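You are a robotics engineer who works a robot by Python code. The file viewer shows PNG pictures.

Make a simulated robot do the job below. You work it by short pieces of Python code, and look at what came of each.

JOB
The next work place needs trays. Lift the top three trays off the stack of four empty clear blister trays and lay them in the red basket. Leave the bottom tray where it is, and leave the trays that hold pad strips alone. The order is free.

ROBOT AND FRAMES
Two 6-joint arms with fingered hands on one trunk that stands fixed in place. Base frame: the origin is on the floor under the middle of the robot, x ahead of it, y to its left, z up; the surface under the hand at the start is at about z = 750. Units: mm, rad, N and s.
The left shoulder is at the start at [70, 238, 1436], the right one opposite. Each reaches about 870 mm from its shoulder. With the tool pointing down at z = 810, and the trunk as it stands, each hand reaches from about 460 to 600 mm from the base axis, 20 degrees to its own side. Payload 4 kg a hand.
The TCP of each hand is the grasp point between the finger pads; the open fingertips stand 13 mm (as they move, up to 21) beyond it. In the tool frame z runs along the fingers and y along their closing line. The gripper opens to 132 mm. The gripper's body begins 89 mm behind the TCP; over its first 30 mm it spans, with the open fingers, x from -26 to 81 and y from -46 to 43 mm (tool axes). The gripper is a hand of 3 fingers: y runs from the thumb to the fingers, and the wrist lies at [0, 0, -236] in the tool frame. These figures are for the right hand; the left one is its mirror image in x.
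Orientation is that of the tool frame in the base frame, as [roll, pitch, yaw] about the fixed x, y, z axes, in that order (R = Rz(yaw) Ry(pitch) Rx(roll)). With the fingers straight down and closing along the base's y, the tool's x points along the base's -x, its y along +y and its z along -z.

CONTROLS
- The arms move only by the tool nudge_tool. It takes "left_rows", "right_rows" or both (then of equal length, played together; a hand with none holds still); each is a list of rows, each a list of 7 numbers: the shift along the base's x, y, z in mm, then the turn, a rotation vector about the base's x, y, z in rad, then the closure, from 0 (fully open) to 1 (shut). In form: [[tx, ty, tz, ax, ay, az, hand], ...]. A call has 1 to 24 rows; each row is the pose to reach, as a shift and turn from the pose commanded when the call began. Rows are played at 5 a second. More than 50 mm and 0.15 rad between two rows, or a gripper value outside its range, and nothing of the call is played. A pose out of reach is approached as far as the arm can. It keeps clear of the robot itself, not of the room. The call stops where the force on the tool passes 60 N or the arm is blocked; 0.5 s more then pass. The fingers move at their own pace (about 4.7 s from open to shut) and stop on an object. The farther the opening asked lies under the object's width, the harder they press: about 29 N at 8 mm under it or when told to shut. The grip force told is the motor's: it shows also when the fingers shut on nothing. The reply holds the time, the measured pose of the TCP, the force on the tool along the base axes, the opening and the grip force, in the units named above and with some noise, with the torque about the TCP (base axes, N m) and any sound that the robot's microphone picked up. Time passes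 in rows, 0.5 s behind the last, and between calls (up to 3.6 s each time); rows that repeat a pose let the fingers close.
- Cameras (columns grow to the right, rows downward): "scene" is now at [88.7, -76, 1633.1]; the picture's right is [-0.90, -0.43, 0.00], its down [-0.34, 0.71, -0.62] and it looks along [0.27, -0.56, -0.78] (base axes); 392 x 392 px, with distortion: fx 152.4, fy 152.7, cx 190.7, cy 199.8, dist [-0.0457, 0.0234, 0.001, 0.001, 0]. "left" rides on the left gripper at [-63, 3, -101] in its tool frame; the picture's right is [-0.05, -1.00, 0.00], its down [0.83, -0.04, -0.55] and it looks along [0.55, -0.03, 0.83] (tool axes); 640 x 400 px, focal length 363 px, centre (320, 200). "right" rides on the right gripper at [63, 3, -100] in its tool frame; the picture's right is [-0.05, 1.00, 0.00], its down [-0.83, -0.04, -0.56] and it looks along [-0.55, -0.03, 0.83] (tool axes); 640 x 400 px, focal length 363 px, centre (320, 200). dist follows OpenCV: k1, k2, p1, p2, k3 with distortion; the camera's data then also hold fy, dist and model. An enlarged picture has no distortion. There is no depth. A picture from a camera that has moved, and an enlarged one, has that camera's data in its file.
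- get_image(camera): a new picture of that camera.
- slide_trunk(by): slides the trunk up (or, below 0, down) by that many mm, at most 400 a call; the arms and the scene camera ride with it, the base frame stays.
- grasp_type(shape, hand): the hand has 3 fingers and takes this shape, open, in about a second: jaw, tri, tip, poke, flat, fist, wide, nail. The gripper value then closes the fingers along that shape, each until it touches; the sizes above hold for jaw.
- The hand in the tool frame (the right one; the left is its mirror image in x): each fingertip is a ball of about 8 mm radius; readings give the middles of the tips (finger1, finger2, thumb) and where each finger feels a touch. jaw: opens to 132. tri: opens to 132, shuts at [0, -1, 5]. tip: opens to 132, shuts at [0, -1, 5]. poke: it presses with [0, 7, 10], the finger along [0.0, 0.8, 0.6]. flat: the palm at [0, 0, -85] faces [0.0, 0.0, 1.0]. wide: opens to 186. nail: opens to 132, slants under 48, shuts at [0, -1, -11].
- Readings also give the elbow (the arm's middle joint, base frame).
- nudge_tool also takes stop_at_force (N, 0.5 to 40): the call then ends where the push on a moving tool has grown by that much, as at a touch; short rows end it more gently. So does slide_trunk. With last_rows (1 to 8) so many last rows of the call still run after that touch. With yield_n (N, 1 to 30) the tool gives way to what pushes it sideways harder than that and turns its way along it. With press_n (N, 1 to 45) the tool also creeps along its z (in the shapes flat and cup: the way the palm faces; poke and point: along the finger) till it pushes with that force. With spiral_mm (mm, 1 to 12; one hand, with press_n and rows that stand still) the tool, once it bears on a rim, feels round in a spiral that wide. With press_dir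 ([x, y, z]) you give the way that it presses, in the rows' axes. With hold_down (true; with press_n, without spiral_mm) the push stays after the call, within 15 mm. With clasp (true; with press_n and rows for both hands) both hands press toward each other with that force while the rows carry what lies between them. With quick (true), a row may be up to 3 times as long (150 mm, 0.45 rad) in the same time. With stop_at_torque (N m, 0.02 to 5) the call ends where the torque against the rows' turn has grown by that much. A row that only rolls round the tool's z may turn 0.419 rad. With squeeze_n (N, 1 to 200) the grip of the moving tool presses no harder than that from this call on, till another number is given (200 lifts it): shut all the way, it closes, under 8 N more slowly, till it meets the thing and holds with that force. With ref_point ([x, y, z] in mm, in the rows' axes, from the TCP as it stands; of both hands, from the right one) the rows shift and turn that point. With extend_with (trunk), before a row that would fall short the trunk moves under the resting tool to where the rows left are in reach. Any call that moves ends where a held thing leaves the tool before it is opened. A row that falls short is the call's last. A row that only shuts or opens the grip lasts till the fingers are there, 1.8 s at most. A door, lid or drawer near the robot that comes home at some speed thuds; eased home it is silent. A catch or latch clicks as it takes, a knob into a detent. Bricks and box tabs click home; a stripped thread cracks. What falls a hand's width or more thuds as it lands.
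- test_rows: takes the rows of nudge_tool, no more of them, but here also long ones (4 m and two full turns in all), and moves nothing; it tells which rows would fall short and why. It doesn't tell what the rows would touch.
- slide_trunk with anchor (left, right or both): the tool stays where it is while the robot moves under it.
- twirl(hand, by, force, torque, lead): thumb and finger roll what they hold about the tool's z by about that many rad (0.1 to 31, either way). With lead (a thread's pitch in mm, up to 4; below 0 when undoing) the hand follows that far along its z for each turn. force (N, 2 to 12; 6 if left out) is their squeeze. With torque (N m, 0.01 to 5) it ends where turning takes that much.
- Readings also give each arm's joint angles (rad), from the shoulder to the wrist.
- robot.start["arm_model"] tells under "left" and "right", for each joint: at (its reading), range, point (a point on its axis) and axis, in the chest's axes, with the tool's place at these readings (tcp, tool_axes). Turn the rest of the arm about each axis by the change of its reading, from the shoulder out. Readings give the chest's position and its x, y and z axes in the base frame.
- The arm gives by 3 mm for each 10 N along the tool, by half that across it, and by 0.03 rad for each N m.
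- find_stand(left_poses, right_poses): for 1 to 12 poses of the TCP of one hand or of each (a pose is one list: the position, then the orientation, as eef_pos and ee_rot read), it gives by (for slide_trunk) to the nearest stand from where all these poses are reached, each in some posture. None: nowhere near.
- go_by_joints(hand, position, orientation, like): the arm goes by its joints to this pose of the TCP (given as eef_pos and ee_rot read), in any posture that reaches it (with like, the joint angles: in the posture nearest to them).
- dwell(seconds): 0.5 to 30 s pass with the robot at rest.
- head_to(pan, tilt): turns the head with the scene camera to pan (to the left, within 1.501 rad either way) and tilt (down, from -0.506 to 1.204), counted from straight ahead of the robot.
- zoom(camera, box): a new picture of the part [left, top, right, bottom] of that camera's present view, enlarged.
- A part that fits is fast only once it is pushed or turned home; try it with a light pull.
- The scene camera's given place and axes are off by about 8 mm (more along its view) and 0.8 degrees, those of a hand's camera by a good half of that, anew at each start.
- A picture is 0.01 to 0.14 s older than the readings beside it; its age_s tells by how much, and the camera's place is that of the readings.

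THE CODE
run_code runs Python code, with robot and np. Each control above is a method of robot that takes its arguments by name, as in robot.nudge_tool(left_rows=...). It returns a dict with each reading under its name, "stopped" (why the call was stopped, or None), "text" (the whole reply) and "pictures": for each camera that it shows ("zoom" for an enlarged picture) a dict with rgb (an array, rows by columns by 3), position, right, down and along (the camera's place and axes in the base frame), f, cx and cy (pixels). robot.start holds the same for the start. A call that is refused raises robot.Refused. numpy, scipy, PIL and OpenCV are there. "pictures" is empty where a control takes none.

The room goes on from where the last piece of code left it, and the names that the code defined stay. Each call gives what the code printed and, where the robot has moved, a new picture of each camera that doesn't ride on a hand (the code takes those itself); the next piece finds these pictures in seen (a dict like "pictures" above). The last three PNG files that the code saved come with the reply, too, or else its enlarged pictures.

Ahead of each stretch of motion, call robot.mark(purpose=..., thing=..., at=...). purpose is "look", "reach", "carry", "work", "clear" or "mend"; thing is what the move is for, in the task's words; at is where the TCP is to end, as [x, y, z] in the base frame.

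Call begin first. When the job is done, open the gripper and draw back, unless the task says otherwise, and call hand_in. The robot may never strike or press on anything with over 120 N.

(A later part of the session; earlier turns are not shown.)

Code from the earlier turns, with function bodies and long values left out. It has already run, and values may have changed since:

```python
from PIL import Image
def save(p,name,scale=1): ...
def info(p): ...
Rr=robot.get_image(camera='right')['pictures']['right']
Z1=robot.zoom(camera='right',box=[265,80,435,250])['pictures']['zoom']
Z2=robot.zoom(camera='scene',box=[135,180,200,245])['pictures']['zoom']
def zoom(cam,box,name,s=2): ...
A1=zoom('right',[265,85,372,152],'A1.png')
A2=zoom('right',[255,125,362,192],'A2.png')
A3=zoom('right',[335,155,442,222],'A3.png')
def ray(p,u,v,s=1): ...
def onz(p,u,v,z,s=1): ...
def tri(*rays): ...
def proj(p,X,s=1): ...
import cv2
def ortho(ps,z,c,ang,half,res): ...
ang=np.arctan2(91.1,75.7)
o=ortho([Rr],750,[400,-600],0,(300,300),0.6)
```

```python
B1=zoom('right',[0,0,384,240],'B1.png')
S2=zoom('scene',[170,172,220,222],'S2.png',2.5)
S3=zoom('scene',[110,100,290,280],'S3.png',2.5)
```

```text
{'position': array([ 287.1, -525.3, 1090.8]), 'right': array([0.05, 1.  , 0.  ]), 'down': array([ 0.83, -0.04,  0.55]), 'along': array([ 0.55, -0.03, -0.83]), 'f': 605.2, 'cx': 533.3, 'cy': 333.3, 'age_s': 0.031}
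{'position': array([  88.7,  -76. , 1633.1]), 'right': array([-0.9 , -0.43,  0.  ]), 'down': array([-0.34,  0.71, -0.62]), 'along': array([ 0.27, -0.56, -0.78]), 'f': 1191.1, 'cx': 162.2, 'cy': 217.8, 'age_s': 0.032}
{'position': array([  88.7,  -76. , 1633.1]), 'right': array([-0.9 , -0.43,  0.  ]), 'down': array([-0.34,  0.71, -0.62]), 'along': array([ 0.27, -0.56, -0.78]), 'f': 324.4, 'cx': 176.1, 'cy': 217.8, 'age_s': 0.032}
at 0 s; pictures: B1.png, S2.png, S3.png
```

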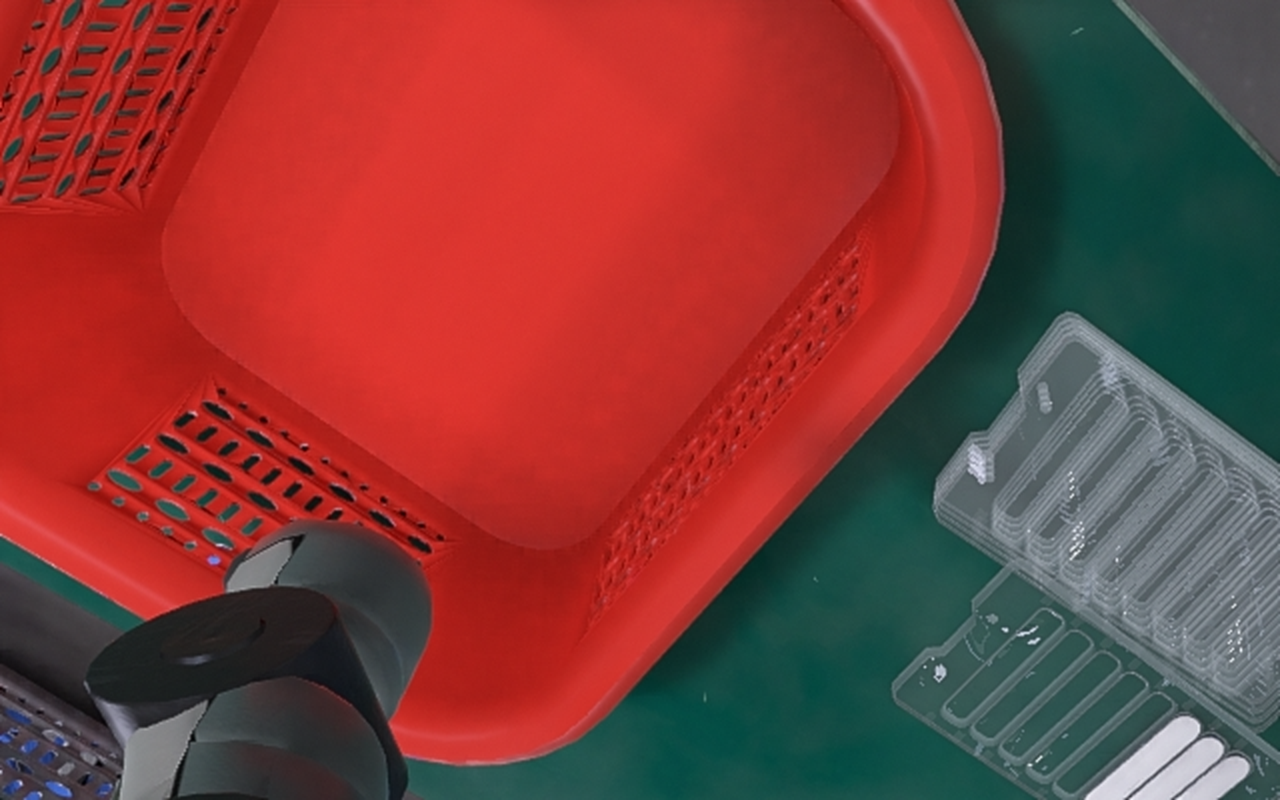

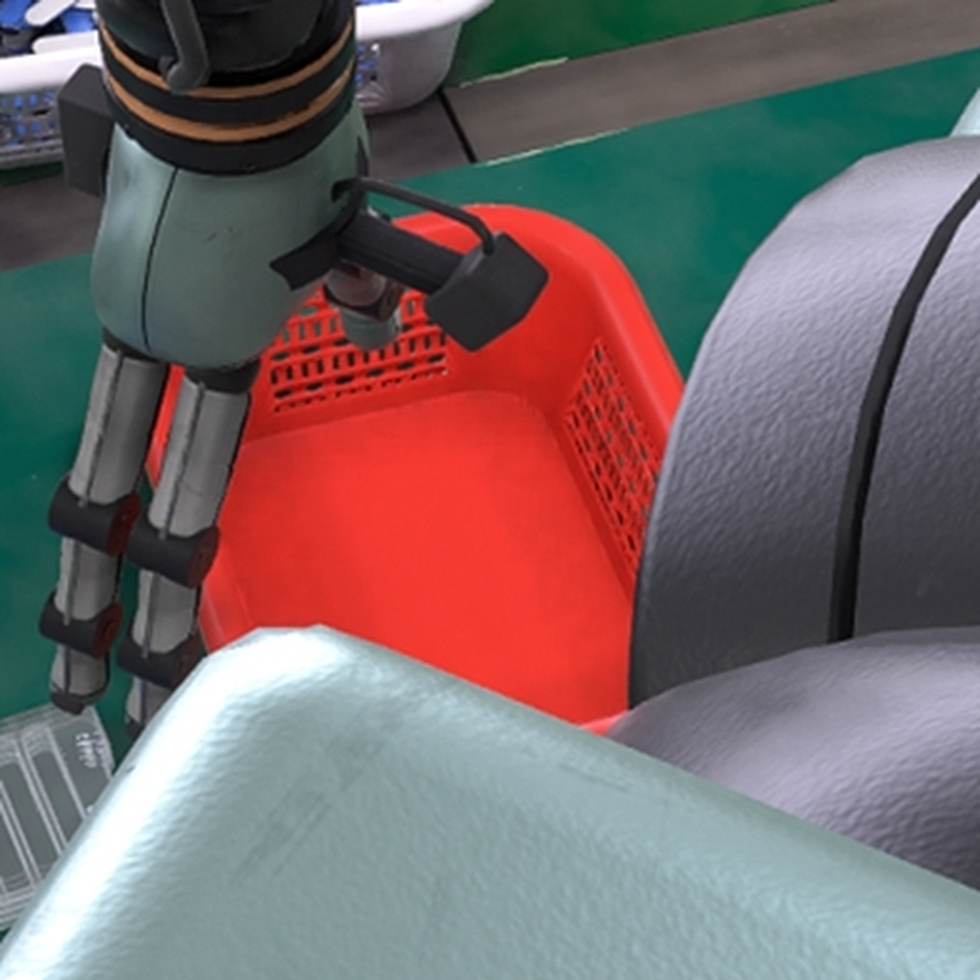

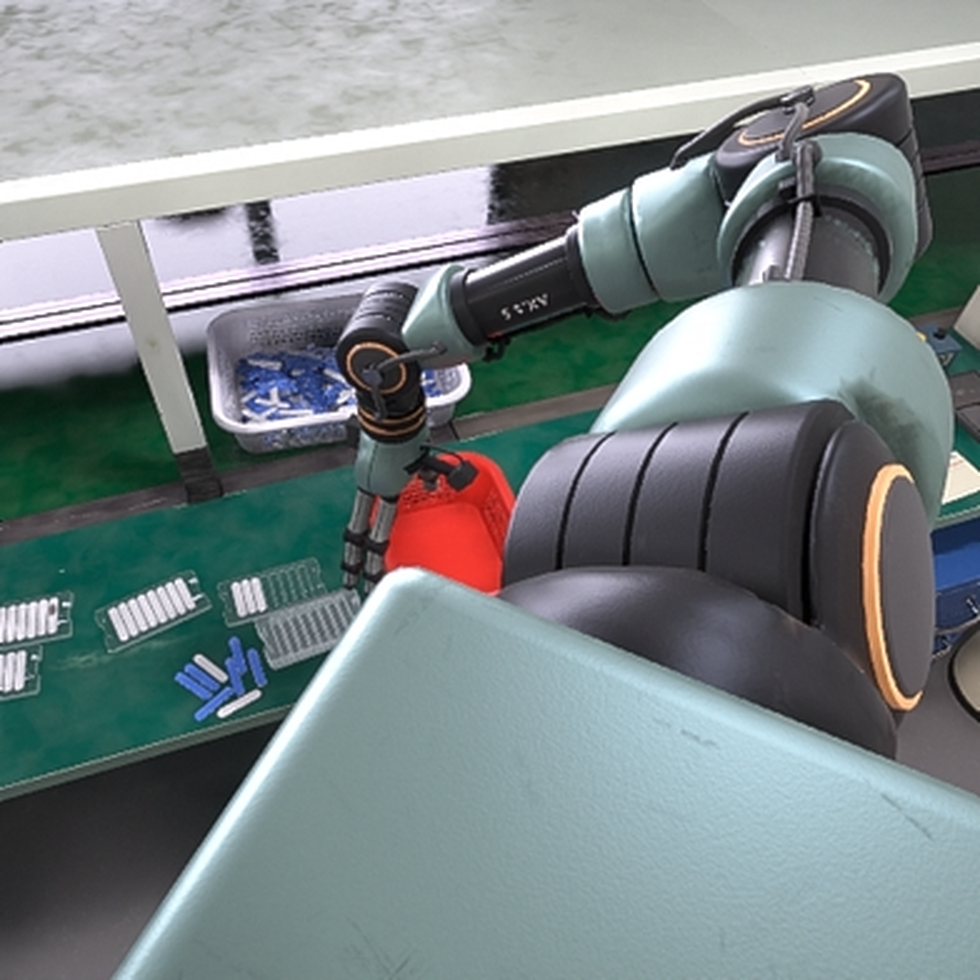

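```python
from scipy.spatial.transform import Rotation as Rot
off=np.mean([onz(Z1,*a,753,2)-onz(Z2,*b,753,2.5) for a,b in [((990,486),(325,643)),((961,594),(274,610)),((606,702),(331,440))]],0);print(off)
S2c=dict(S2);S2c['position']=S2['position']+off
fl=[(276,0),(175,205),(162,260),(175,305),(210,342),(490,537),(545,550),(600,530),(885,185),(899,120),(880,50)]
F=np.array([onz(B1,*q,753,2)[:2] for q in fl]);print(F)
d=F[7]-F[8];ab=np.arctan2(d[1],d[0]);print(np.degrees(ab),np.degrees(np.arctan2(*(F[1]-F[0])[::-1])))
bl=np.array([np.cos(ab),np.sin(ab)]);bw=np.array([-bl[1],bl[0]])
Bc=lambda X:np.array([X[:2]@bl,X[:2]@bw])
print(np.array([Bc(f) for f in F]))
print('scene floor',[Bc(onz(S2c,*q,753,2.5)) for q in [(250,443),(460,392),(555,440),(630,610)]])
for z in (800,820,830,840,850,860):
    print(z,'hand far',Bc(onz(B1,0,537,z,2)),Bc(onz(B1,140,615,z,2)),'scene far',Bc(onz(S2c,460,207,z,2.5)),'hand side',Bc(onz(B1,800,505,z,2)),'scene other side',Bc(onz(S2c,680,375,z,2.5)),'scene side',Bc(onz(S2c,148,470,z,2.5)),'scene near inner',Bc(onz(S2c,600,720,z,2.5)))
def rows_to(d,rz,g,n=8):
    return [[*(np.array(d)*(i+1)/n),0,0,rz*(i+1)/n,g] for i in range(n)]
p0=np.array(robot.start['right_eef_pos'])
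for nm,P,rz in [('grasp',[433.7,-534.8,770],np.radians(50)),('place',[325,-647,770],np.radians(-45)),('place2',[390,-710,770],np.radians(135)),('over',[325,-647,900],np.radians(-45))]:
    print(nm,robot.test_rows(right_rows=rows_to(np.array(P)-p0,rz,0))['text'])
```

```text
[-11.84  11.44   0.  ]
[[ 305.85 -720.29]
 [ 351.73 -767.09]
 [ 365.67 -777.26]
 [ 377.94 -779.36]
 [ 388.76 -774.25]
 [ 454.07 -714.25]
 [ 459.47 -698.39]
 [ 453.39 -679.23]
 [ 356.22 -576.84]
 [ 340.58 -571.12]
 [ 324.23 -573.81]]
-46.49863193169769 -45.56800396676277
[[ 733.   -273.98]
 [ 798.54 -272.91]
 [ 815.51 -269.8 ]
 [ 825.48 -262.35]
 [ 829.22 -250.98]
 [ 830.66 -162.3 ]
 [ 822.87 -147.47]
 [ 804.78 -138.69]
 [ 663.63 -138.69]
 [ 648.71 -146.1 ]
 [ 639.41 -159.81]]
scene floor [array([ 826.33, -163.54]), array([ 826.06, -249.24]), array([ 791.3 , -276.33]), array([ 705.1 , -274.73])]
800 hand far [ 886.62 -256.61] [ 885.57 -219.92] scene far [ 878.39 -266.18] hand side [ 730.3  -106.31] scene other side [ 769.89 -316.15] scene side [ 786.63 -115.34] scene near inner [ 631.98 -233.1 ]
820 hand far [ 865.44 -249.51] [ 864.46 -215.34] scene far [ 859.7  -259.52] hand side [ 719.87 -109.55] scene other side [ 753.8  -308.29] scene side [ 770.14 -112.3 ] scene near inner [ 619.2  -227.24]
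830 hand far [ 854.85 -245.96] [ 853.91 -213.05] scene far [ 850.36 -256.19] hand side [ 714.66 -111.16] scene other side [ 745.76 -304.36] scene side [ 761.9  -110.78] scene near inner [ 612.81 -224.3 ]
840 hand far [ 844.26 -242.41] [ 843.36 -210.76] scene far [ 841.01 -252.86] hand side [ 709.44 -112.78] scene other side [ 737.71 -300.43] scene side [ 753.65 -109.26] scene near inner [ 606.42 -221.37]
850 hand far [ 833.67 -238.86] [ 832.8  -208.47] scene far [ 831.66 -249.53] hand side [ 704.23 -114.4 ] scene other side [ 729.67 -296.5 ] scene side [ 745.41 -107.74] scene near inner [ 600.04 -218.43]
860 hand far [ 823.08 -235.31] [ 822.25 -206.19] scene far [ 822.32 -246.2 ] hand side [ 699.02 -116.02] scene other side [ 721.63 -292.57] scene side [ 737.16 -106.22] scene near inner [ 593.65 -215.5 ]
grasp every row is in reach
right fingertips at the last pose, as now bent (base frame): [[368.0, -497.0, 768.0], [383.0, -478.0, 768.0], [490.0, -583.0, 769.0]]
place right hand would fall short: row 8 (row 8: the arm is stretched; short by 5.0 mm and 0.017 rad; the last pose is in reach with the trunk moved by -100.0 mm; with extend_with the robot looks for a place from which the rows are in reach)
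right fingertips at the last pose, as now bent (base frame): [[367.0, -587.0, 768.0], [384.0, -604.0, 768.0], [270.0, -700.0, 769.0]]
place2 right hand would fall short: row 6, 7, 8 (row 6: the arm is stretched; short by 6.0 mm and 0.035 rad; the last pose is in reach with the trunk moved by -150.0 mm; with extend_with the robot looks for a place from which the rows are in reach)
right fingertips at the last pose, as now bent (base frame): [[345.0, -771.0, 768.0], [328.0, -754.0, 768.0], [441.0, -657.0, 769.0]]
over every row is in reach
right fingertips at the last pose, as now bent (base frame): [[367.0, -587.0, 898.0], [384.0, -604.0, 898.0], [270.0, -700.0, 899.0]]
at 0 s; pictures: scene
```

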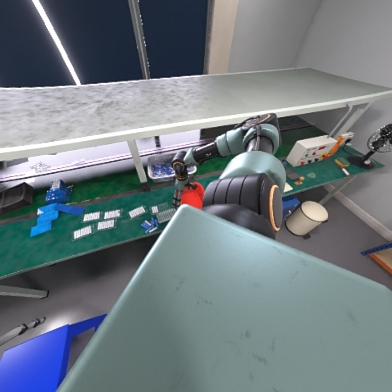

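```python
U=np.array([np.cos(ang),np.sin(ang),0]);V=np.array([-np.sin(ang),np.cos(ang),0]);C0=np.array([465,-501,0.])
def show(r):
    for k in r:
        if k.startswith('right') or k in('stopped','time_s','chest position') or 'sound' in k: print(k,r[k])
def ease(t): return t*t*(3-2*t)
def line(d,rz,g0,g1,n):
    return [[*(np.array(d,float)*ease((i+1)/n)),0,0,rz*ease((i+1)/n),g0+(g1-g0)*min(1,(i+1)/(n*0.8))] for i in range(n)]
G=C0-46*U+2.5*V
tgt=np.array([G[0],G[1],925.])
robot.mark(purpose='reach',thing='top three empty blister trays',at=[float(G[0]),float(G[1]),770.])
r=robot.nudge_tool(right_rows=line(tgt-p0,np.radians(49.8),0,0.33,11));show(r)
r1=robot.get_image(camera='right');H1=r1['pictures']['right'];save(H1,'H1.png',2)
print(proj(H1,[[465,-501,760]]))
```

```text
stopped None
time_s 3.3
right_eef_pos [432.2, -536.3, 926.9]
right_ee_rot [3.134, -0.002, -2.275]
right_force [0.1, 0.2, -0.2]
right_ft_torque [0.01, -0.02, 0.0]
right_gripper_width 86.9
right_finger_force 0.1
right_shape jaw
right_fingertips [[11.6, 51.6, 5.2], [-11.9, 52.3, 5.3], [0.1, -53.1, 3.7]]
right_joint angles [0.115, 0.764, 0.0, 1.311, -2.379, 1.503, 0.524]
right_elbow [127.4, -460.7, 1211.4]
right joints allow a turn about the tool's z of [2.443, -3.491]
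chest position [2.9, -0.6, 1434.3]
[[321.2  127.68]]
at 3 s; pictures: scene, H1.png
```

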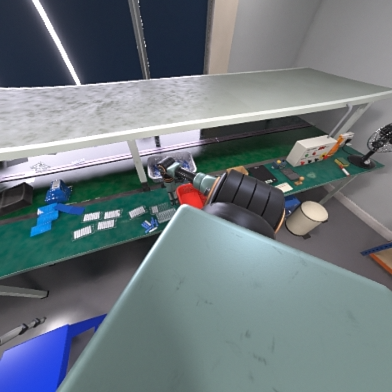

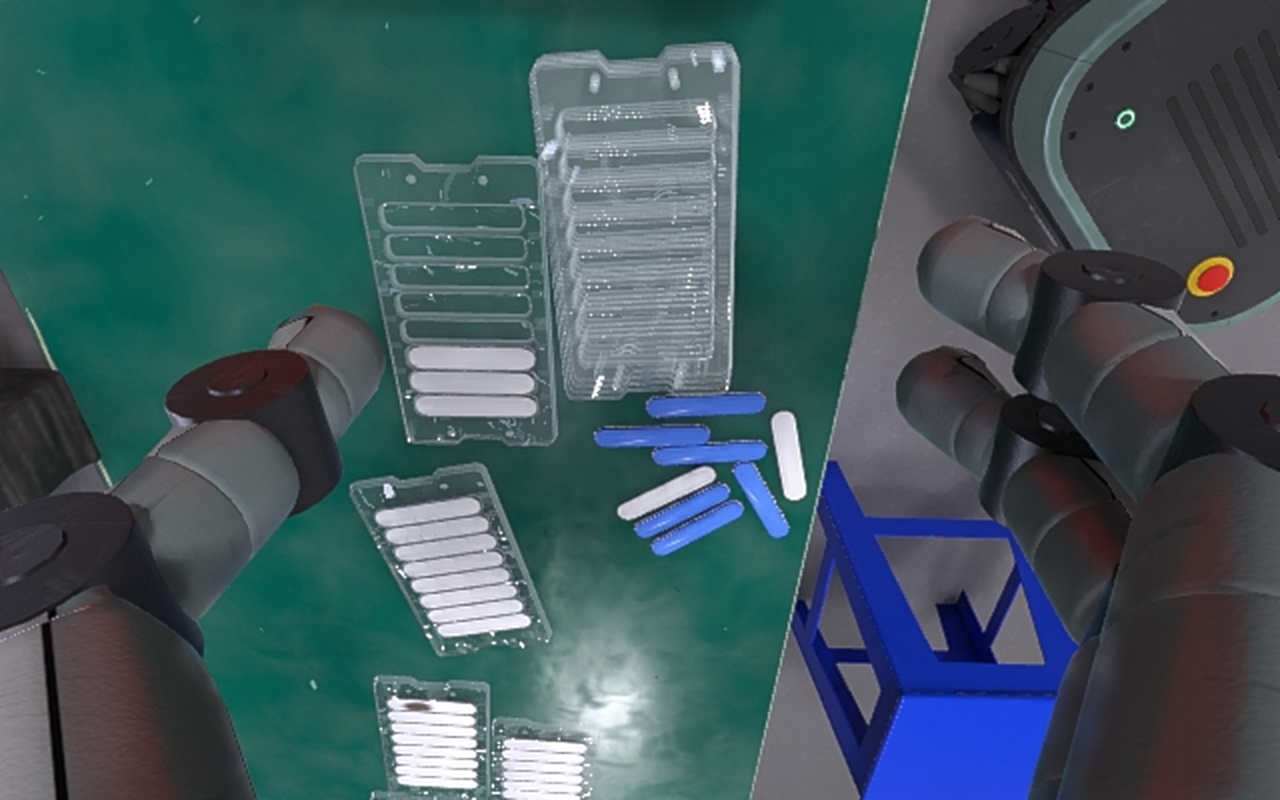

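```python
show(r1)
H1a=zoom('right',[260,10,380,85],'H1a.png')
H1b=zoom('right',[170,60,290,135],'H1b.png')
H1c=zoom('right',[250,160,410,260],'H1c.png')
N0=robot.zoom(camera='right',box=[255,160,362,227])['pictures']['zoom']
```

```text
stopped None
{'position': array([ 390.8, -583.3, 1028.8]), 'right': array([-0.73,  0.69,  0.01]), 'down': array([0.57, 0.6 , 0.55]), 'along': array([ 0.38,  0.41, -0.83]), 'f': 1936.7, 'cx': 320.0, 'cy': 1013.3, 'age_s': 0.048}
{'position': array([ 390.8, -583.3, 1028.8]), 'right': array([-0.73,  0.69,  0.01]), 'down': array([0.57, 0.6 , 0.55]), 'along': array([ 0.38,  0.41, -0.83]), 'f': 1936.7, 'cx': 800.0, 'cy': 746.7, 'age_s': 0.048}
{'position': array([ 390.8, -583.3, 1028.8]), 'right': array([-0.73,  0.69,  0.01]), 'down': array([0.57, 0.6 , 0.55]), 'along': array([ 0.38,  0.41, -0.83]), 'f': 1452.5, 'cx': 280.0, 'cy': 160.0, 'age_s': 0.048}
at 3 s; pictures: H1a.png, H1b.png, H1c.png
```

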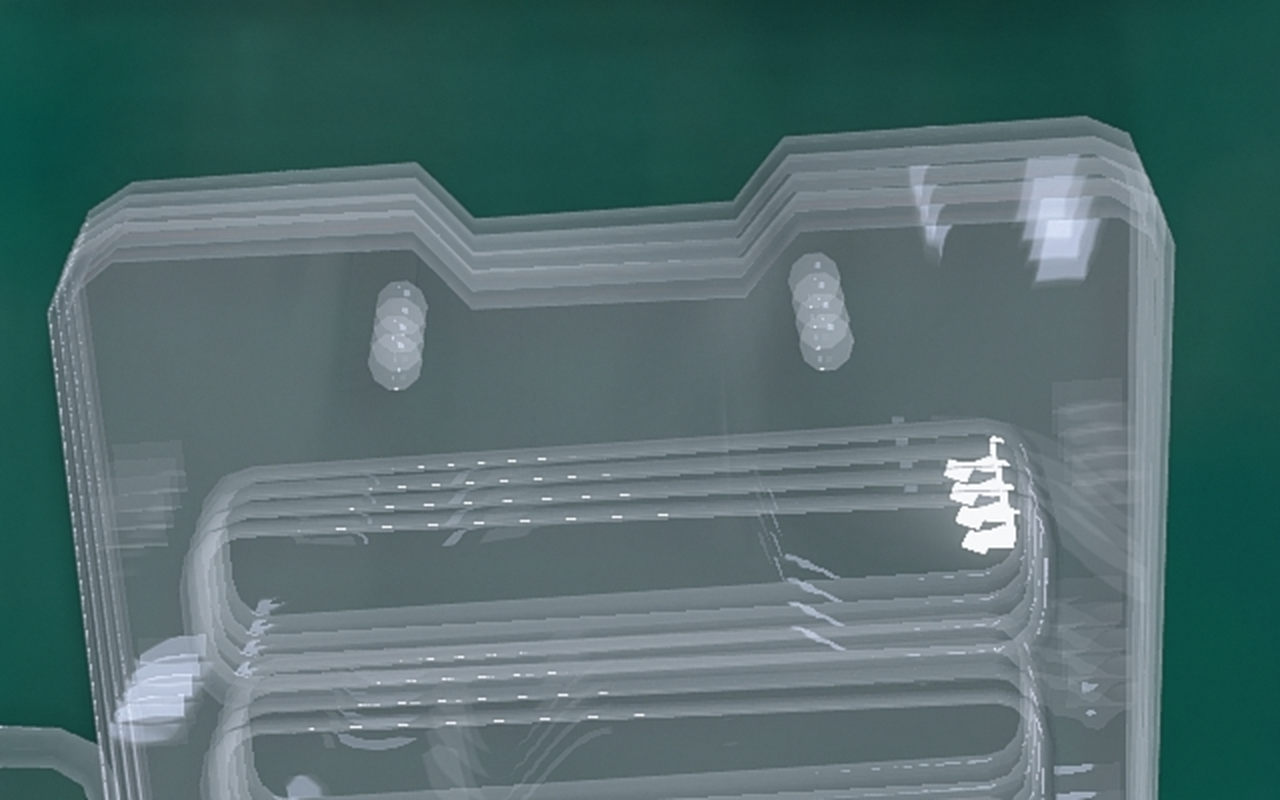

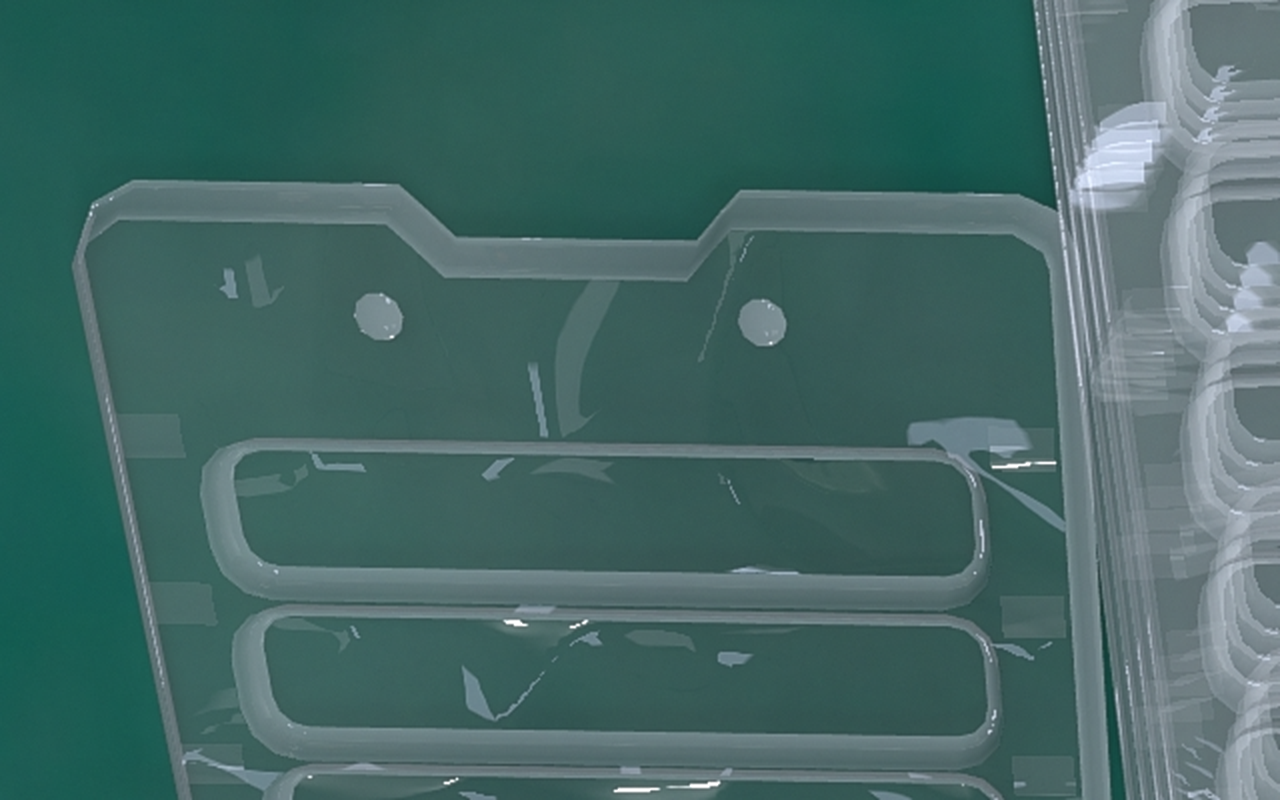

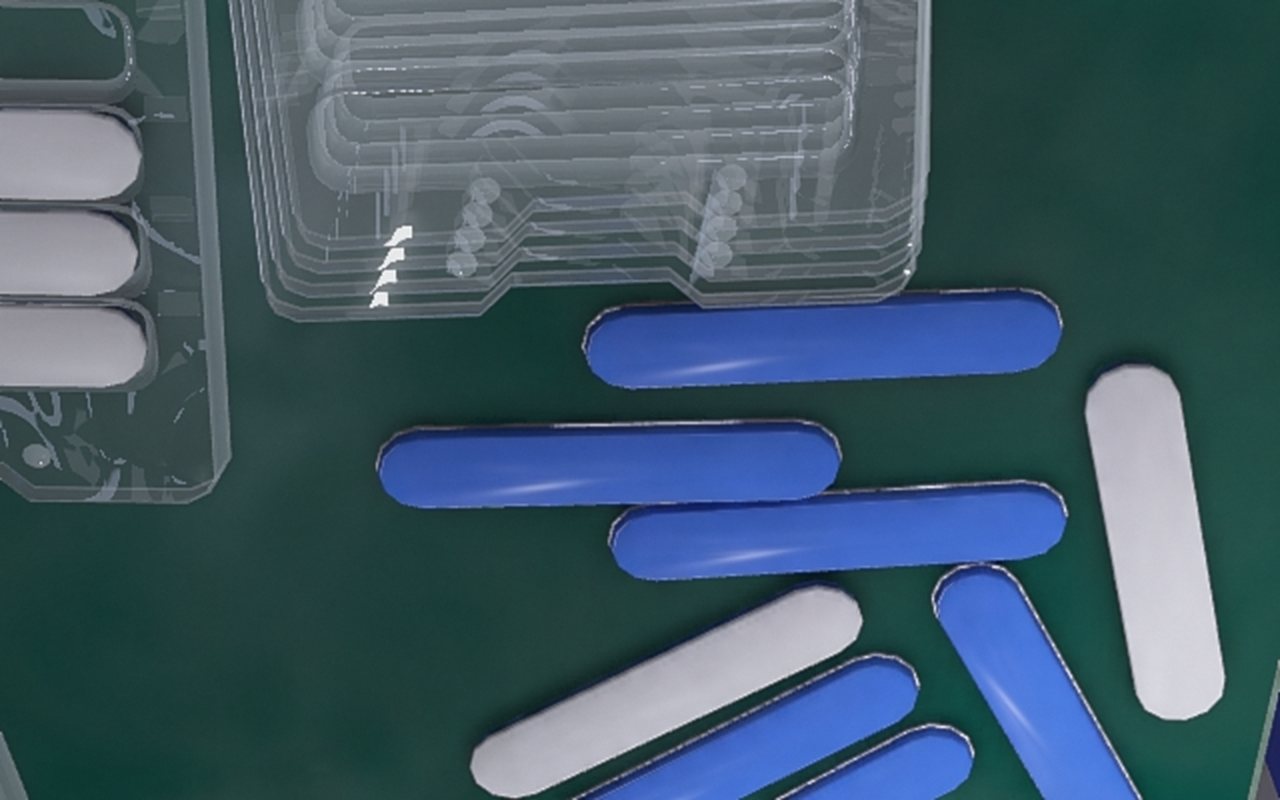

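```python
def uv(X): X=np.array(X,float)-C0;return np.array([X@U,X@V,X[2]])
obs={}
def add(n,p,u,v,s=2): obs.setdefault(n,[]).append((p,u,v,s))
add('a1',A1,571,374);add('a4',A1,583,445);add('b1',A2,497,143);add('b4',A2,502,218)
add('c1',A3,802,299);add('c4',A3,824,404);add('d1',A3,597,501);add('d4',A3,608,605)
add('a1',H1a,814,279);add('a4',H1a,826,343);add('b1',H1a,401,307);add('b4',H1a,396,362)
add('c1',H1c,731,178);add('c4',H1c,718,254);add('d1',H1c,485,190);add('d4',H1c,461,264)
add('n',A2,512,724);add('n',H1b,762,322)
add('k1',A1,622,122);add('k1',H1a,1087,117);add('k2',A1,660,101);add('k2',H1a,1129,133)
add('k3',A1,483,315);add('k3',H1a,783,138);add('k4',A1,313,537);add('k4',H1a,417,162);add('k5',A1,191,700);add('k5',H1a,133,182)
add('k6',A2,438,660);add('k6',H1b,740,190)
add('t1',A3,676,630);add('t1',H1c,480,316);add('t2',A3,527,768);add('t2',H1c,298,322)
for n,o in obs.items():
    X,e=tri(*[ray(*q) for q in o]);print(n,uv(X),e)
print(uv(r['right_eef_pos']))
```

```text
a1 [-62.83  14.75 752.5 ] [1.5, 1.5]
a4 [-61.4  14.9 765.9] [1.4, 1.4]
b1 [-62.87 -12.59 751.9 ] [1.4, 1.4]
b4 [-61.78 -12.33 765.6 ] [1.6, 1.6]
c1 [ 58.09  14.59 750.5 ] [1.2, 1.2]
c4 [ 59.16  12.36 764.4 ] [1.3, 1.3]
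d1 [ 58.24 -12.98 749.9 ] [1.3, 1.3]
d4 [ 59.28 -15.49 763.4 ] [1.2, 1.2]
n [-28.97 -59.18 750.9 ] [1.5, 1.5]
k1 [-71.15  33.06 749.5 ] [1.4, 1.4]
k2 [-69.68  35.97 748.5 ] [1.5, 1.5]
k3 [-70.79  13.21 748.6 ] [1.6, 1.6]
k4 [-70.95 -10.85 749.  ] [1.5, 1.5]
k5 [-70.91 -29.67 748.5 ] [1.5, 1.5]
k6 [-37.06 -59.92 746.6 ] [1.6, 1.6]
t1 [ 66.52 -14.02 762.9 ] [1.2, 1.2]
t2 [ 66.22 -34.16 762.5 ] [1.3, 1.3]
[-48.11   2.67 926.9 ]
at 3 s; pictures: none, as the robot has not moved
```

```python
r=robot.slide_trunk(by=-100);show(r)
H2=robot.get_image(camera='right')['pictures']['right'];save(H2,'H2.png',2);info(H2)
print(uv(r['right_eef_pos']))
```

```text
stopped None
time_s 5.1
right_eef_pos [431.4, -536.8, 826.7]
right_ee_rot [3.134, -0.002, -2.275]
right_force [0.4, 0.6, 0.0]
right_ft_torque [-0.02, 0.01, 0.0]
right_gripper_width 86.9
right_finger_force 0.2
right_shape jaw
right_fingertips [[11.6, 51.6, 5.2], [-11.9, 52.3, 5.3], [0.1, -53.1, 3.7]]
right_joint angles [0.112, 0.77, 0.0, 1.318, -2.375, 1.504, 0.529]
right_elbow [124.8, -460.7, 1109.8]
chest position [3.2, -1.5, 1335.6]
{'position': array([ 389.7, -583.7,  928.9]), 'right': array([-0.73,  0.69,  0.01]), 'down': array([0.58, 0.6 , 0.55]), 'along': array([ 0.37,  0.41, -0.83]), 'f': 363.1, 'cx': 320.0, 'cy': 200.0, 'age_s': 0.045}
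[-49.01   2.96 826.7 ]
at 5 s; pictures: scene, H2.png
```

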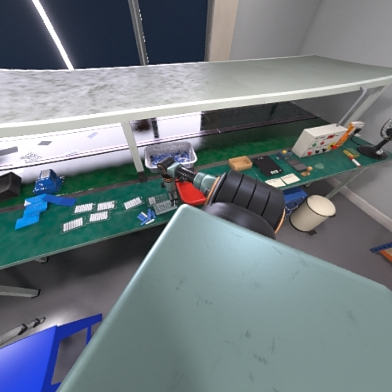

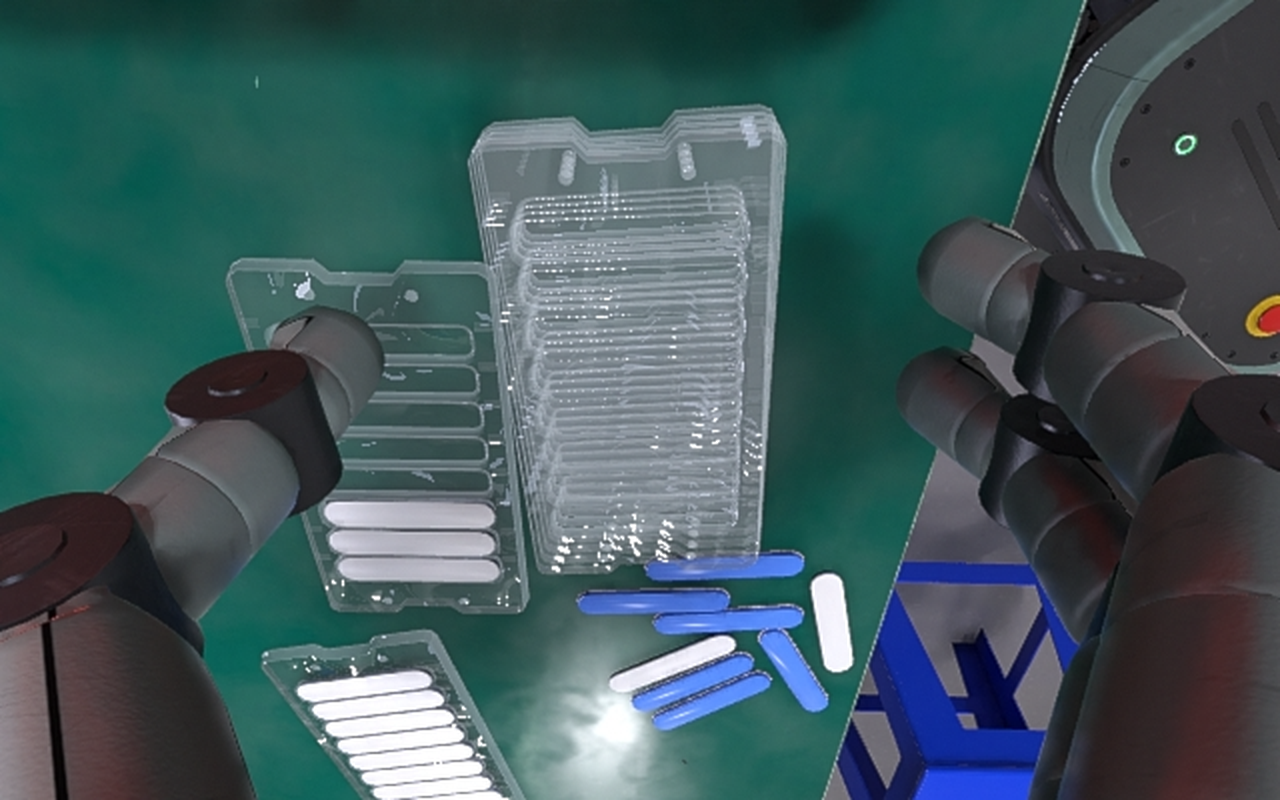

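```python
H2a=zoom('right',[230,40,400,146],'H2a.png')
H2b=zoom('right',[110,100,270,200],'H2b.png')
H2c=zoom('right',[260,240,390,321],'H2c.png')
def Rof(r): return Rot.from_euler('xyz',r['right_ee_rot']).as_matrix()
def tips(r): return np.array(r['right_eef_pos'])+np.array(r['right_fingertips'])@Rof(r).T
print(proj(H2,tips(r),2));r2=r
```

```text
{'position': array([ 389.7, -583.7,  928.9]), 'right': array([-0.73,  0.69,  0.01]), 'down': array([0.58, 0.6 , 0.55]), 'along': array([ 0.37,  0.41, -0.83]), 'f': 1367.1, 'cx': 338.8, 'cy': 602.8, 'age_s': 0.045}
{'position': array([ 389.7, -583.7,  928.9]), 'right': array([-0.73,  0.69,  0.01]), 'down': array([0.58, 0.6 , 0.55]), 'along': array([ 0.37,  0.41, -0.83]), 'f': 1452.5, 'cx': 840.0, 'cy': 400.0, 'age_s': 0.045}
{'position': array([ 389.7, -583.7,  928.9]), 'right': array([-0.73,  0.69,  0.01]), 'down': array([0.58, 0.6 , 0.55]), 'along': array([ 0.37,  0.41, -0.83]), 'f': 1787.7, 'cx': 295.4, 'cy': -196.3, 'age_s': 0.045}
[[964.28 280.38]
 [942.28 401.52]
 [336.22 375.85]]
at 5 s; pictures: H2a.png, H2b.png, H2c.png
```

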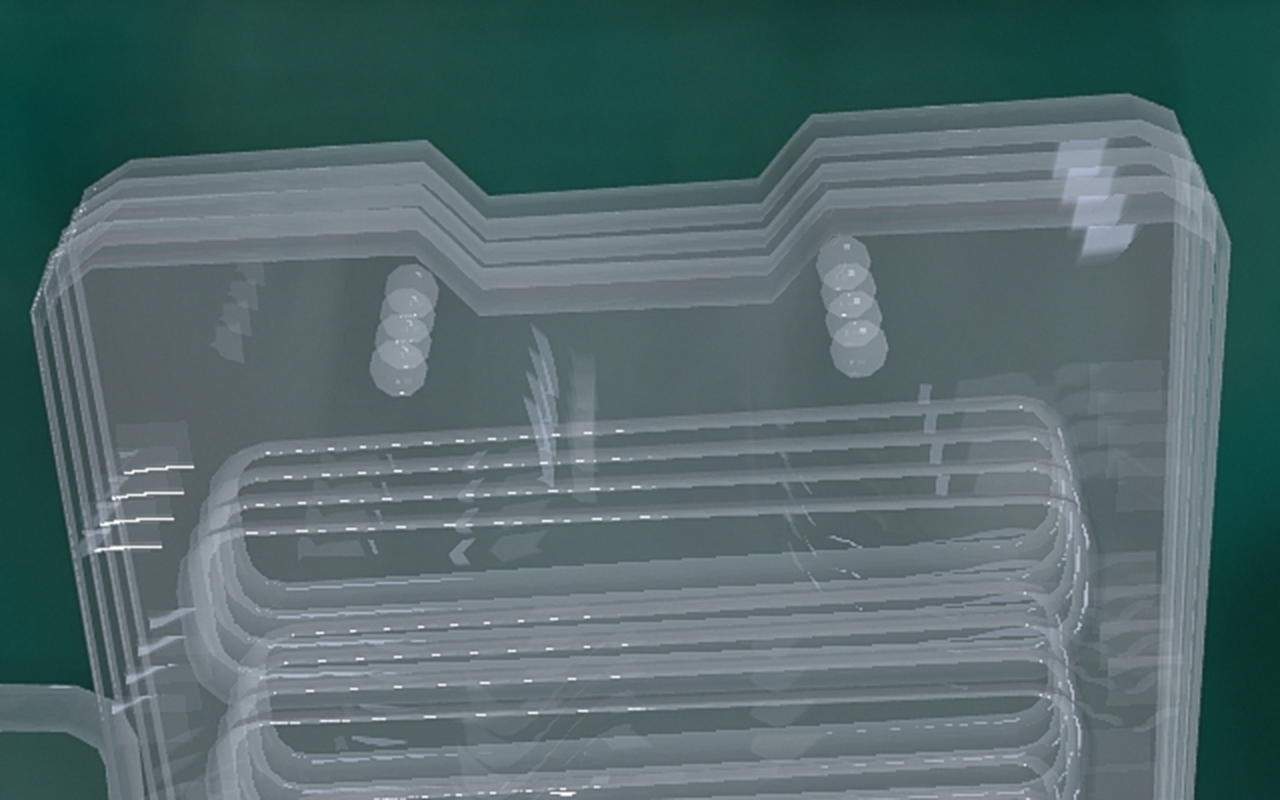

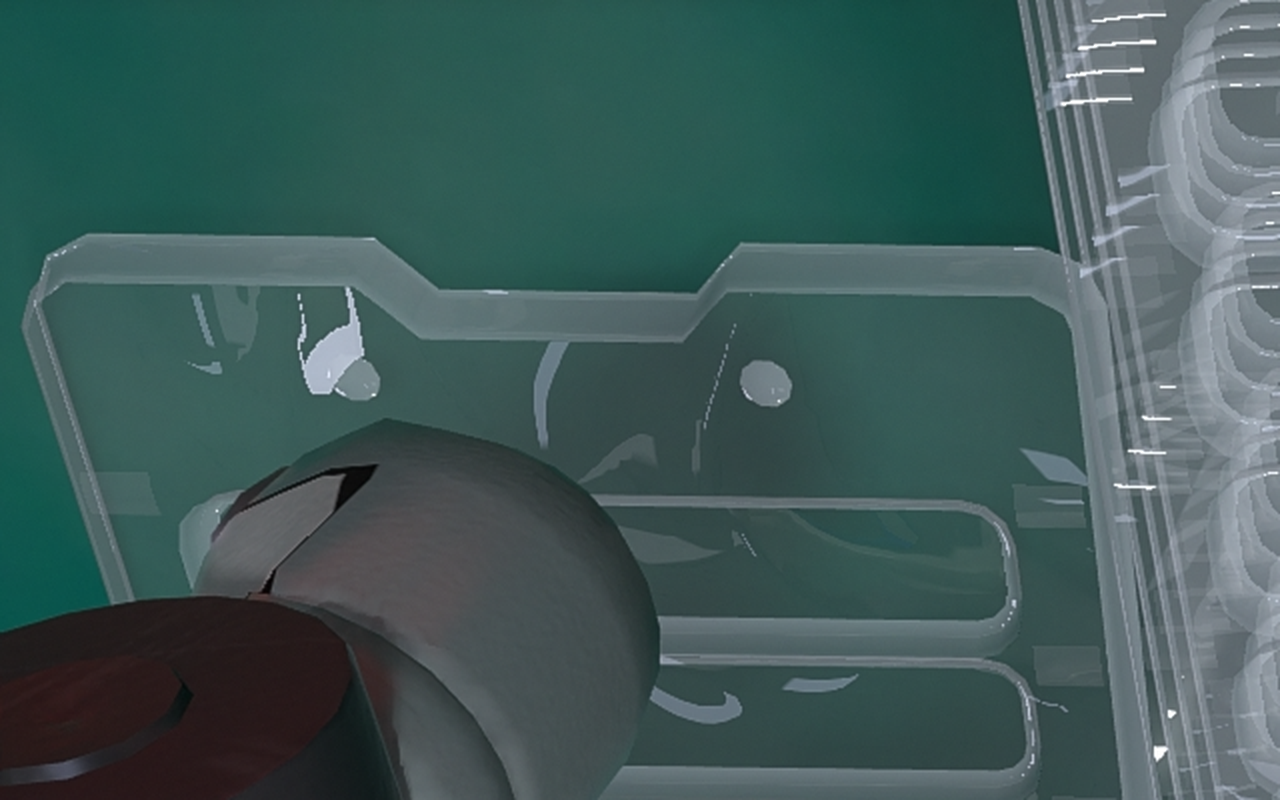

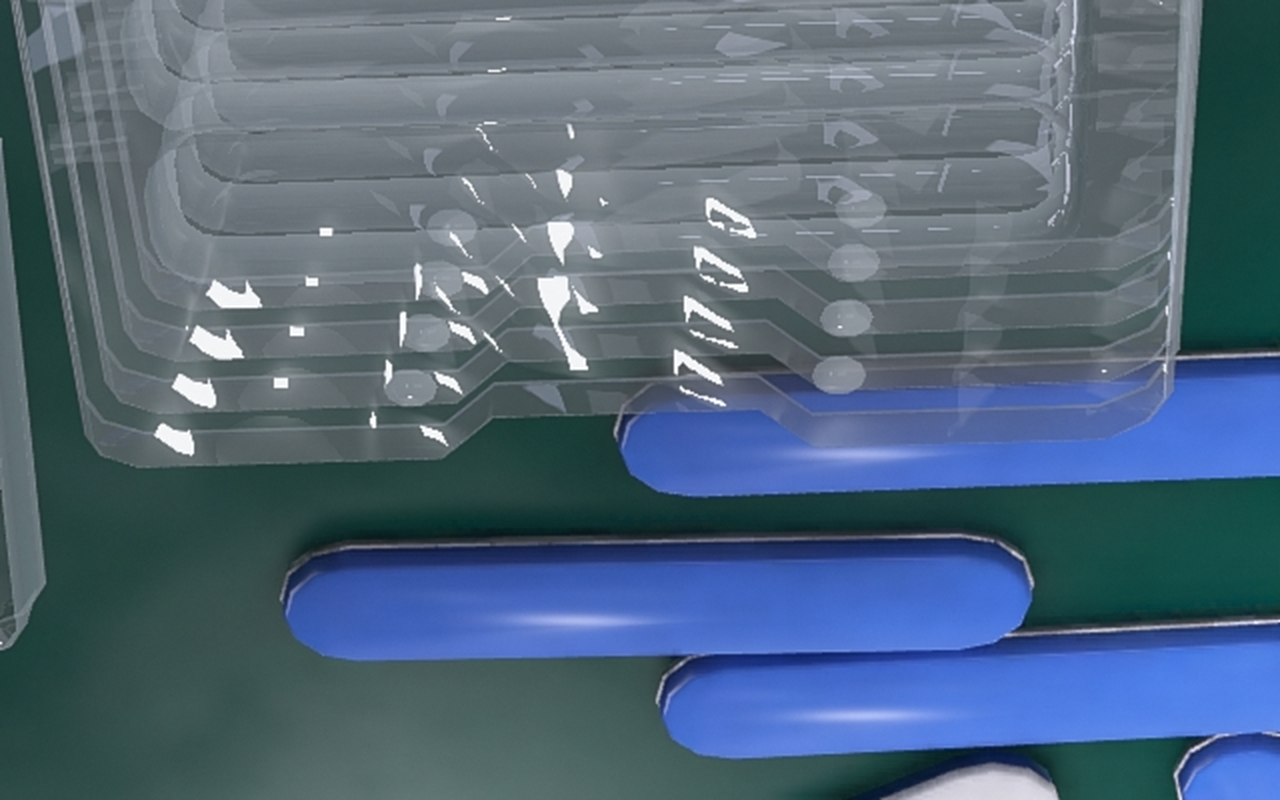

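```python
from scipy.optimize import least_squares
add('a1',H2a,843,262);add('a4',H2a,859,348);add('b1',H2a,412,290);add('b4',H2a,398,368)
add('c1',H2c,862,209);add('c4',H2c,839,376);add('d1',H2c,451,228);add('d4',H2c,410,388)
add('n',H2b,766,383);add('k1',H2a,1130,94);add('k2',H2a,1174,110);add('k3',H2a,811,115);add('k4',H2a,428,140);add('k5',H2a,132,160);add('k6',H2b,741,242)
add('t1',H2c,443,459);add('t2',H2c,137,468)
add('nc',H2b,1037,248);add('nc',H1b,1018,195);add('nc',A2,578,516)
add('nf',H2b,88,234);add('nf',H1b,133,180)
add('k6t',H2b,727,292);add('k6t',H1b,731,229);add('k6t',A2,443,690)
add('k3t',H2a,830,236);add('k3t',H1a,797,232)
add('k4t',H2a,415,256);add('k4t',H1a,413,249)
names=list(obs)
X0=np.array([tri(*[ray(*q) for q in obs[n]])[0] for n in names])
def Rc(p): return np.stack([p['right'],p['down'],p['along']],1)
def corr(p,c,e=np.zeros(6)):
    R=Rc(p);q=dict(p);q['position']=p['position']+R@c[:3]+e[:3]
    R2=R@Rot.from_rotvec(c[3:6]+e[3:]).as_matrix();q['right'],q['down'],q['along']=R2.T;return q
vid=lambda p:0 if p['position'][2]>1060 else 1 if p['position'][2]>1000 else 2
def res(x,usetips=True):
    c=x[:6];E=x[6:24].reshape(3,6);X=x[24:].reshape(-1,3);o=[]
    for i,n in enumerate(names):
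        for p,u,v,s in obs[n]:
            o+=list((proj(corr(p,c,E[vid(p)]),X[i],s)-[u,v])/2.0)
    o+=list(c[:3]/3)+list(c[3:]/0.006)+list((E[:,:3]/0.3).ravel())+list((E[:,3:]/0.001).ravel())
    z=lambda n:X[names.index(n),2]
    for g in (['a1','b1','c1','d1','n'],['a4','b4','c4','d4'],['k1','k2','k3','k4','k5','k6','nc','nf']):
        zz=np.array([z(n) for n in g]);o+=list((zz-zz.mean())/0.2)
    if usetips:o+=list(((proj(corr(H2,c),tips(r2),2)-[[968,267],[942,392],[332,358]])/6).ravel())
    return np.array(o)
for ut in (False,True):
    s=least_squares(res,np.r_[np.zeros(24),X0.ravel()],args=(ut,),x_scale='jac',loss='soft_l1')
    cov=np.linalg.inv(s.jac.T@s.jac)
    print(s.cost,s.x[:3],s.x[3:6]*1000,np.sqrt(np.diag(cov))[24:27]);print(s.x[6:24].reshape(3,6)*[1,1,1,1e3,1e3,1e3])
    for i,n in enumerate(names): print(n,uv(s.x[24:].reshape(-1,3)[i]))
cal=s.x[:6];PT=dict(zip(names,s.x[24:].reshape(-1,3)))
print([uv(t) for t in tips(r2)])
```

```text
13.97134689598294 [-1.04  2.07  1.23] [ 2.06 -6.48 -1.56] [1.01 0.87 3.68]
[[-0.   -0.03  0.11 -0.44 -0.37  0.77]
 [-0.13 -0.2  -0.19  0.6   0.32  0.06]
 [ 0.13  0.25  0.05 -0.06 -0.08 -1.01]]
a1 [-63.28  11.64 753.64]
a4 [-61.81  11.82 767.2 ]
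b1 [-63.38 -15.52 753.63]
b4 [-62.38 -15.3  767.18]
c1 [ 55.6   11.48 753.65]
c4 [ 56.99   9.19 767.22]
d1 [ 55.5  -15.75 753.63]
d4 [ 56.35 -18.05 767.19]
n [-30.17 -61.5  753.64]
k1 [-71.26  29.85 749.63]
k2 [-70.07  32.68 749.51]
k3 [-71.23  10.09 749.54]
k4 [-71.38 -13.93 749.6 ]
k5 [-71.39 -32.63 749.56]
k6 [-38.35 -62.27 749.49]
t1 [ 63.49 -16.61 766.62]
t2 [ 63.13 -36.46 766.49]
nc [-36.72 -42.76 749.47]
nf [ -41.79 -104.88  749.51]
k6t [-36.84 -62.42 753.72]
k3t [-68.22  10.33 766.76]
k4t [-69.   -13.5  768.16]
16.404519293970587 [0.54 2.66 0.65] [ 3.12 -8.29 -2.01] [0.73 0.73 1.53]
[[-0.17 -0.11  0.08  0.01 -0.85  0.87]
 [-0.05 -0.08 -0.34  0.37  0.39  0.05]
 [ 0.27  0.22  0.16 -0.3  -0.11 -1.02]]
a1 [-63.24  12.71 755.05]
a4 [-61.76  12.92 768.59]
b1 [-63.35 -14.37 755.04]
b4 [-62.35 -14.13 768.57]
c1 [ 55.22  12.5  755.03]
c4 [ 56.6   10.23 768.58]
d1 [ 55.12 -14.65 755.03]
d4 [ 55.97 -16.92 768.55]
n [-30.26 -60.25 755.04]
k1 [-71.21  30.87 751.1 ]
k2 [-70.02  33.69 750.98]
k3 [-71.19  11.18 751.02]
k4 [-71.35 -12.78 751.07]
k5 [-71.36 -31.43 751.04]
k6 [-38.43 -61.   750.96]
t1 [ 63.1  -15.49 767.95]
t2 [ 62.72 -35.27 767.87]
nc [-36.8  -41.54 750.95]
nf [ -41.86 -103.54  750.98]
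k6t [-36.93 -61.13 755.22]
k3t [-68.17  11.44 768.19]
k4t [-68.96 -12.31 769.58]
[array([-60.06,  54.72, 821.92]), array([-36.55,  55.17, 821.77]), array([-49.69, -50.1 , 822.6 ])]
at 5 s; pictures: none, as the robot has not moved
```

```python
dxy=2.0*U-3.3*V
dz=[-6,-16,-28,-40,-49,-55,-58,-60,-61,-62,-62.8,-63.6,-64.4,-65.2,-66,-66.8,-67.6]
rows=[]
for i,z in enumerate(dz):
    f=min(1,(i+1)/3)
    rows.append([dxy[0]*f,dxy[1]*f,z,*(U*0.007*f),0.33+0.03*f])
P=np.array(r2['right_eef_pos'])+dxy
robot.mark(purpose='reach',thing='top three empty blister trays',at=[float(P[0]),float(P[1]),763.])
r=robot.nudge_tool(right_rows=rows,stop_at_force=2.0);print(r['text']);r3=r
H3=robot.get_image(camera='right')['pictures']['right'];save(H3,'H3.png',2)
print([uv(t) for t in tips(r)])
```

```text
time_s: 9.5
left_eef_pos: [544.3, 237.3, 847.8]
left_ee_rot: [3.14, -0.001, 3.141]
left_force: [-0.6, 0.3, -0.5]
left_ft_torque: [0.01, 0.0, 0.01]
left_gripper_width: 131.7
left_finger_force: 0.1
left_shape: jaw
left_fingertips: [[-12.3, 73.7, 5.4], [11.6, 74.2, 5.6], [-0.3, -75.3, 4.2]]
left_joint angles: [0.417, 0.0, 0.0, 1.349, 0.0, -1.766, 1.571]
left_elbow: [228.1, 237.5, 1054.1]
right_eef_pos: [434.7, -536.0, 763.9]
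right_ee_rot: [3.132, -0.002, -2.275]
right_force: [-0.4, -0.4, 0.8]
right_ft_torque: [0.0, 0.05, 0.02]
right_gripper_width: 83.5
right_finger_force: 0.1
right_shape: jaw
right_fingertips: [[11.9, 49.3, 5.3], [-12.5, 49.8, 4.2], [0.0, -51.4, 3.9]]
right_touch: [[10.3, 52.9, 14.1], [-11.9, 52.7, 14.3], -]
right_joint angles: [0.199, 0.642, 0.0, 1.068, -2.496, 1.372, 0.403]
right_elbow: [148.3, -429.9, 1090.0]
right joints allow a turn about the tool's z of: [2.618, -3.316]
trunk travel left (down, up): [-781.0, 159.0]
chest position: [3.4, -1.3, 1335.6]
chest axes: [[1.0, 0.0, -0.0023], [0.0, 1.0, 0.0009], [0.0023, -0.0009, 1.0]]
head pan, tilt: [-1.127, 0.901]
stopped in row 14 (right hand): the force on the tool changed by as much as was asked; the commanded pose now lies on the row's line, as far along as the tool got
[array([-57.66,  50.41, 759.1 ]), array([-33.25,  50.63, 760.15]), array([-46.85, -50.42, 759.51])]
at 9 s; pictures: scene, H3.png
```

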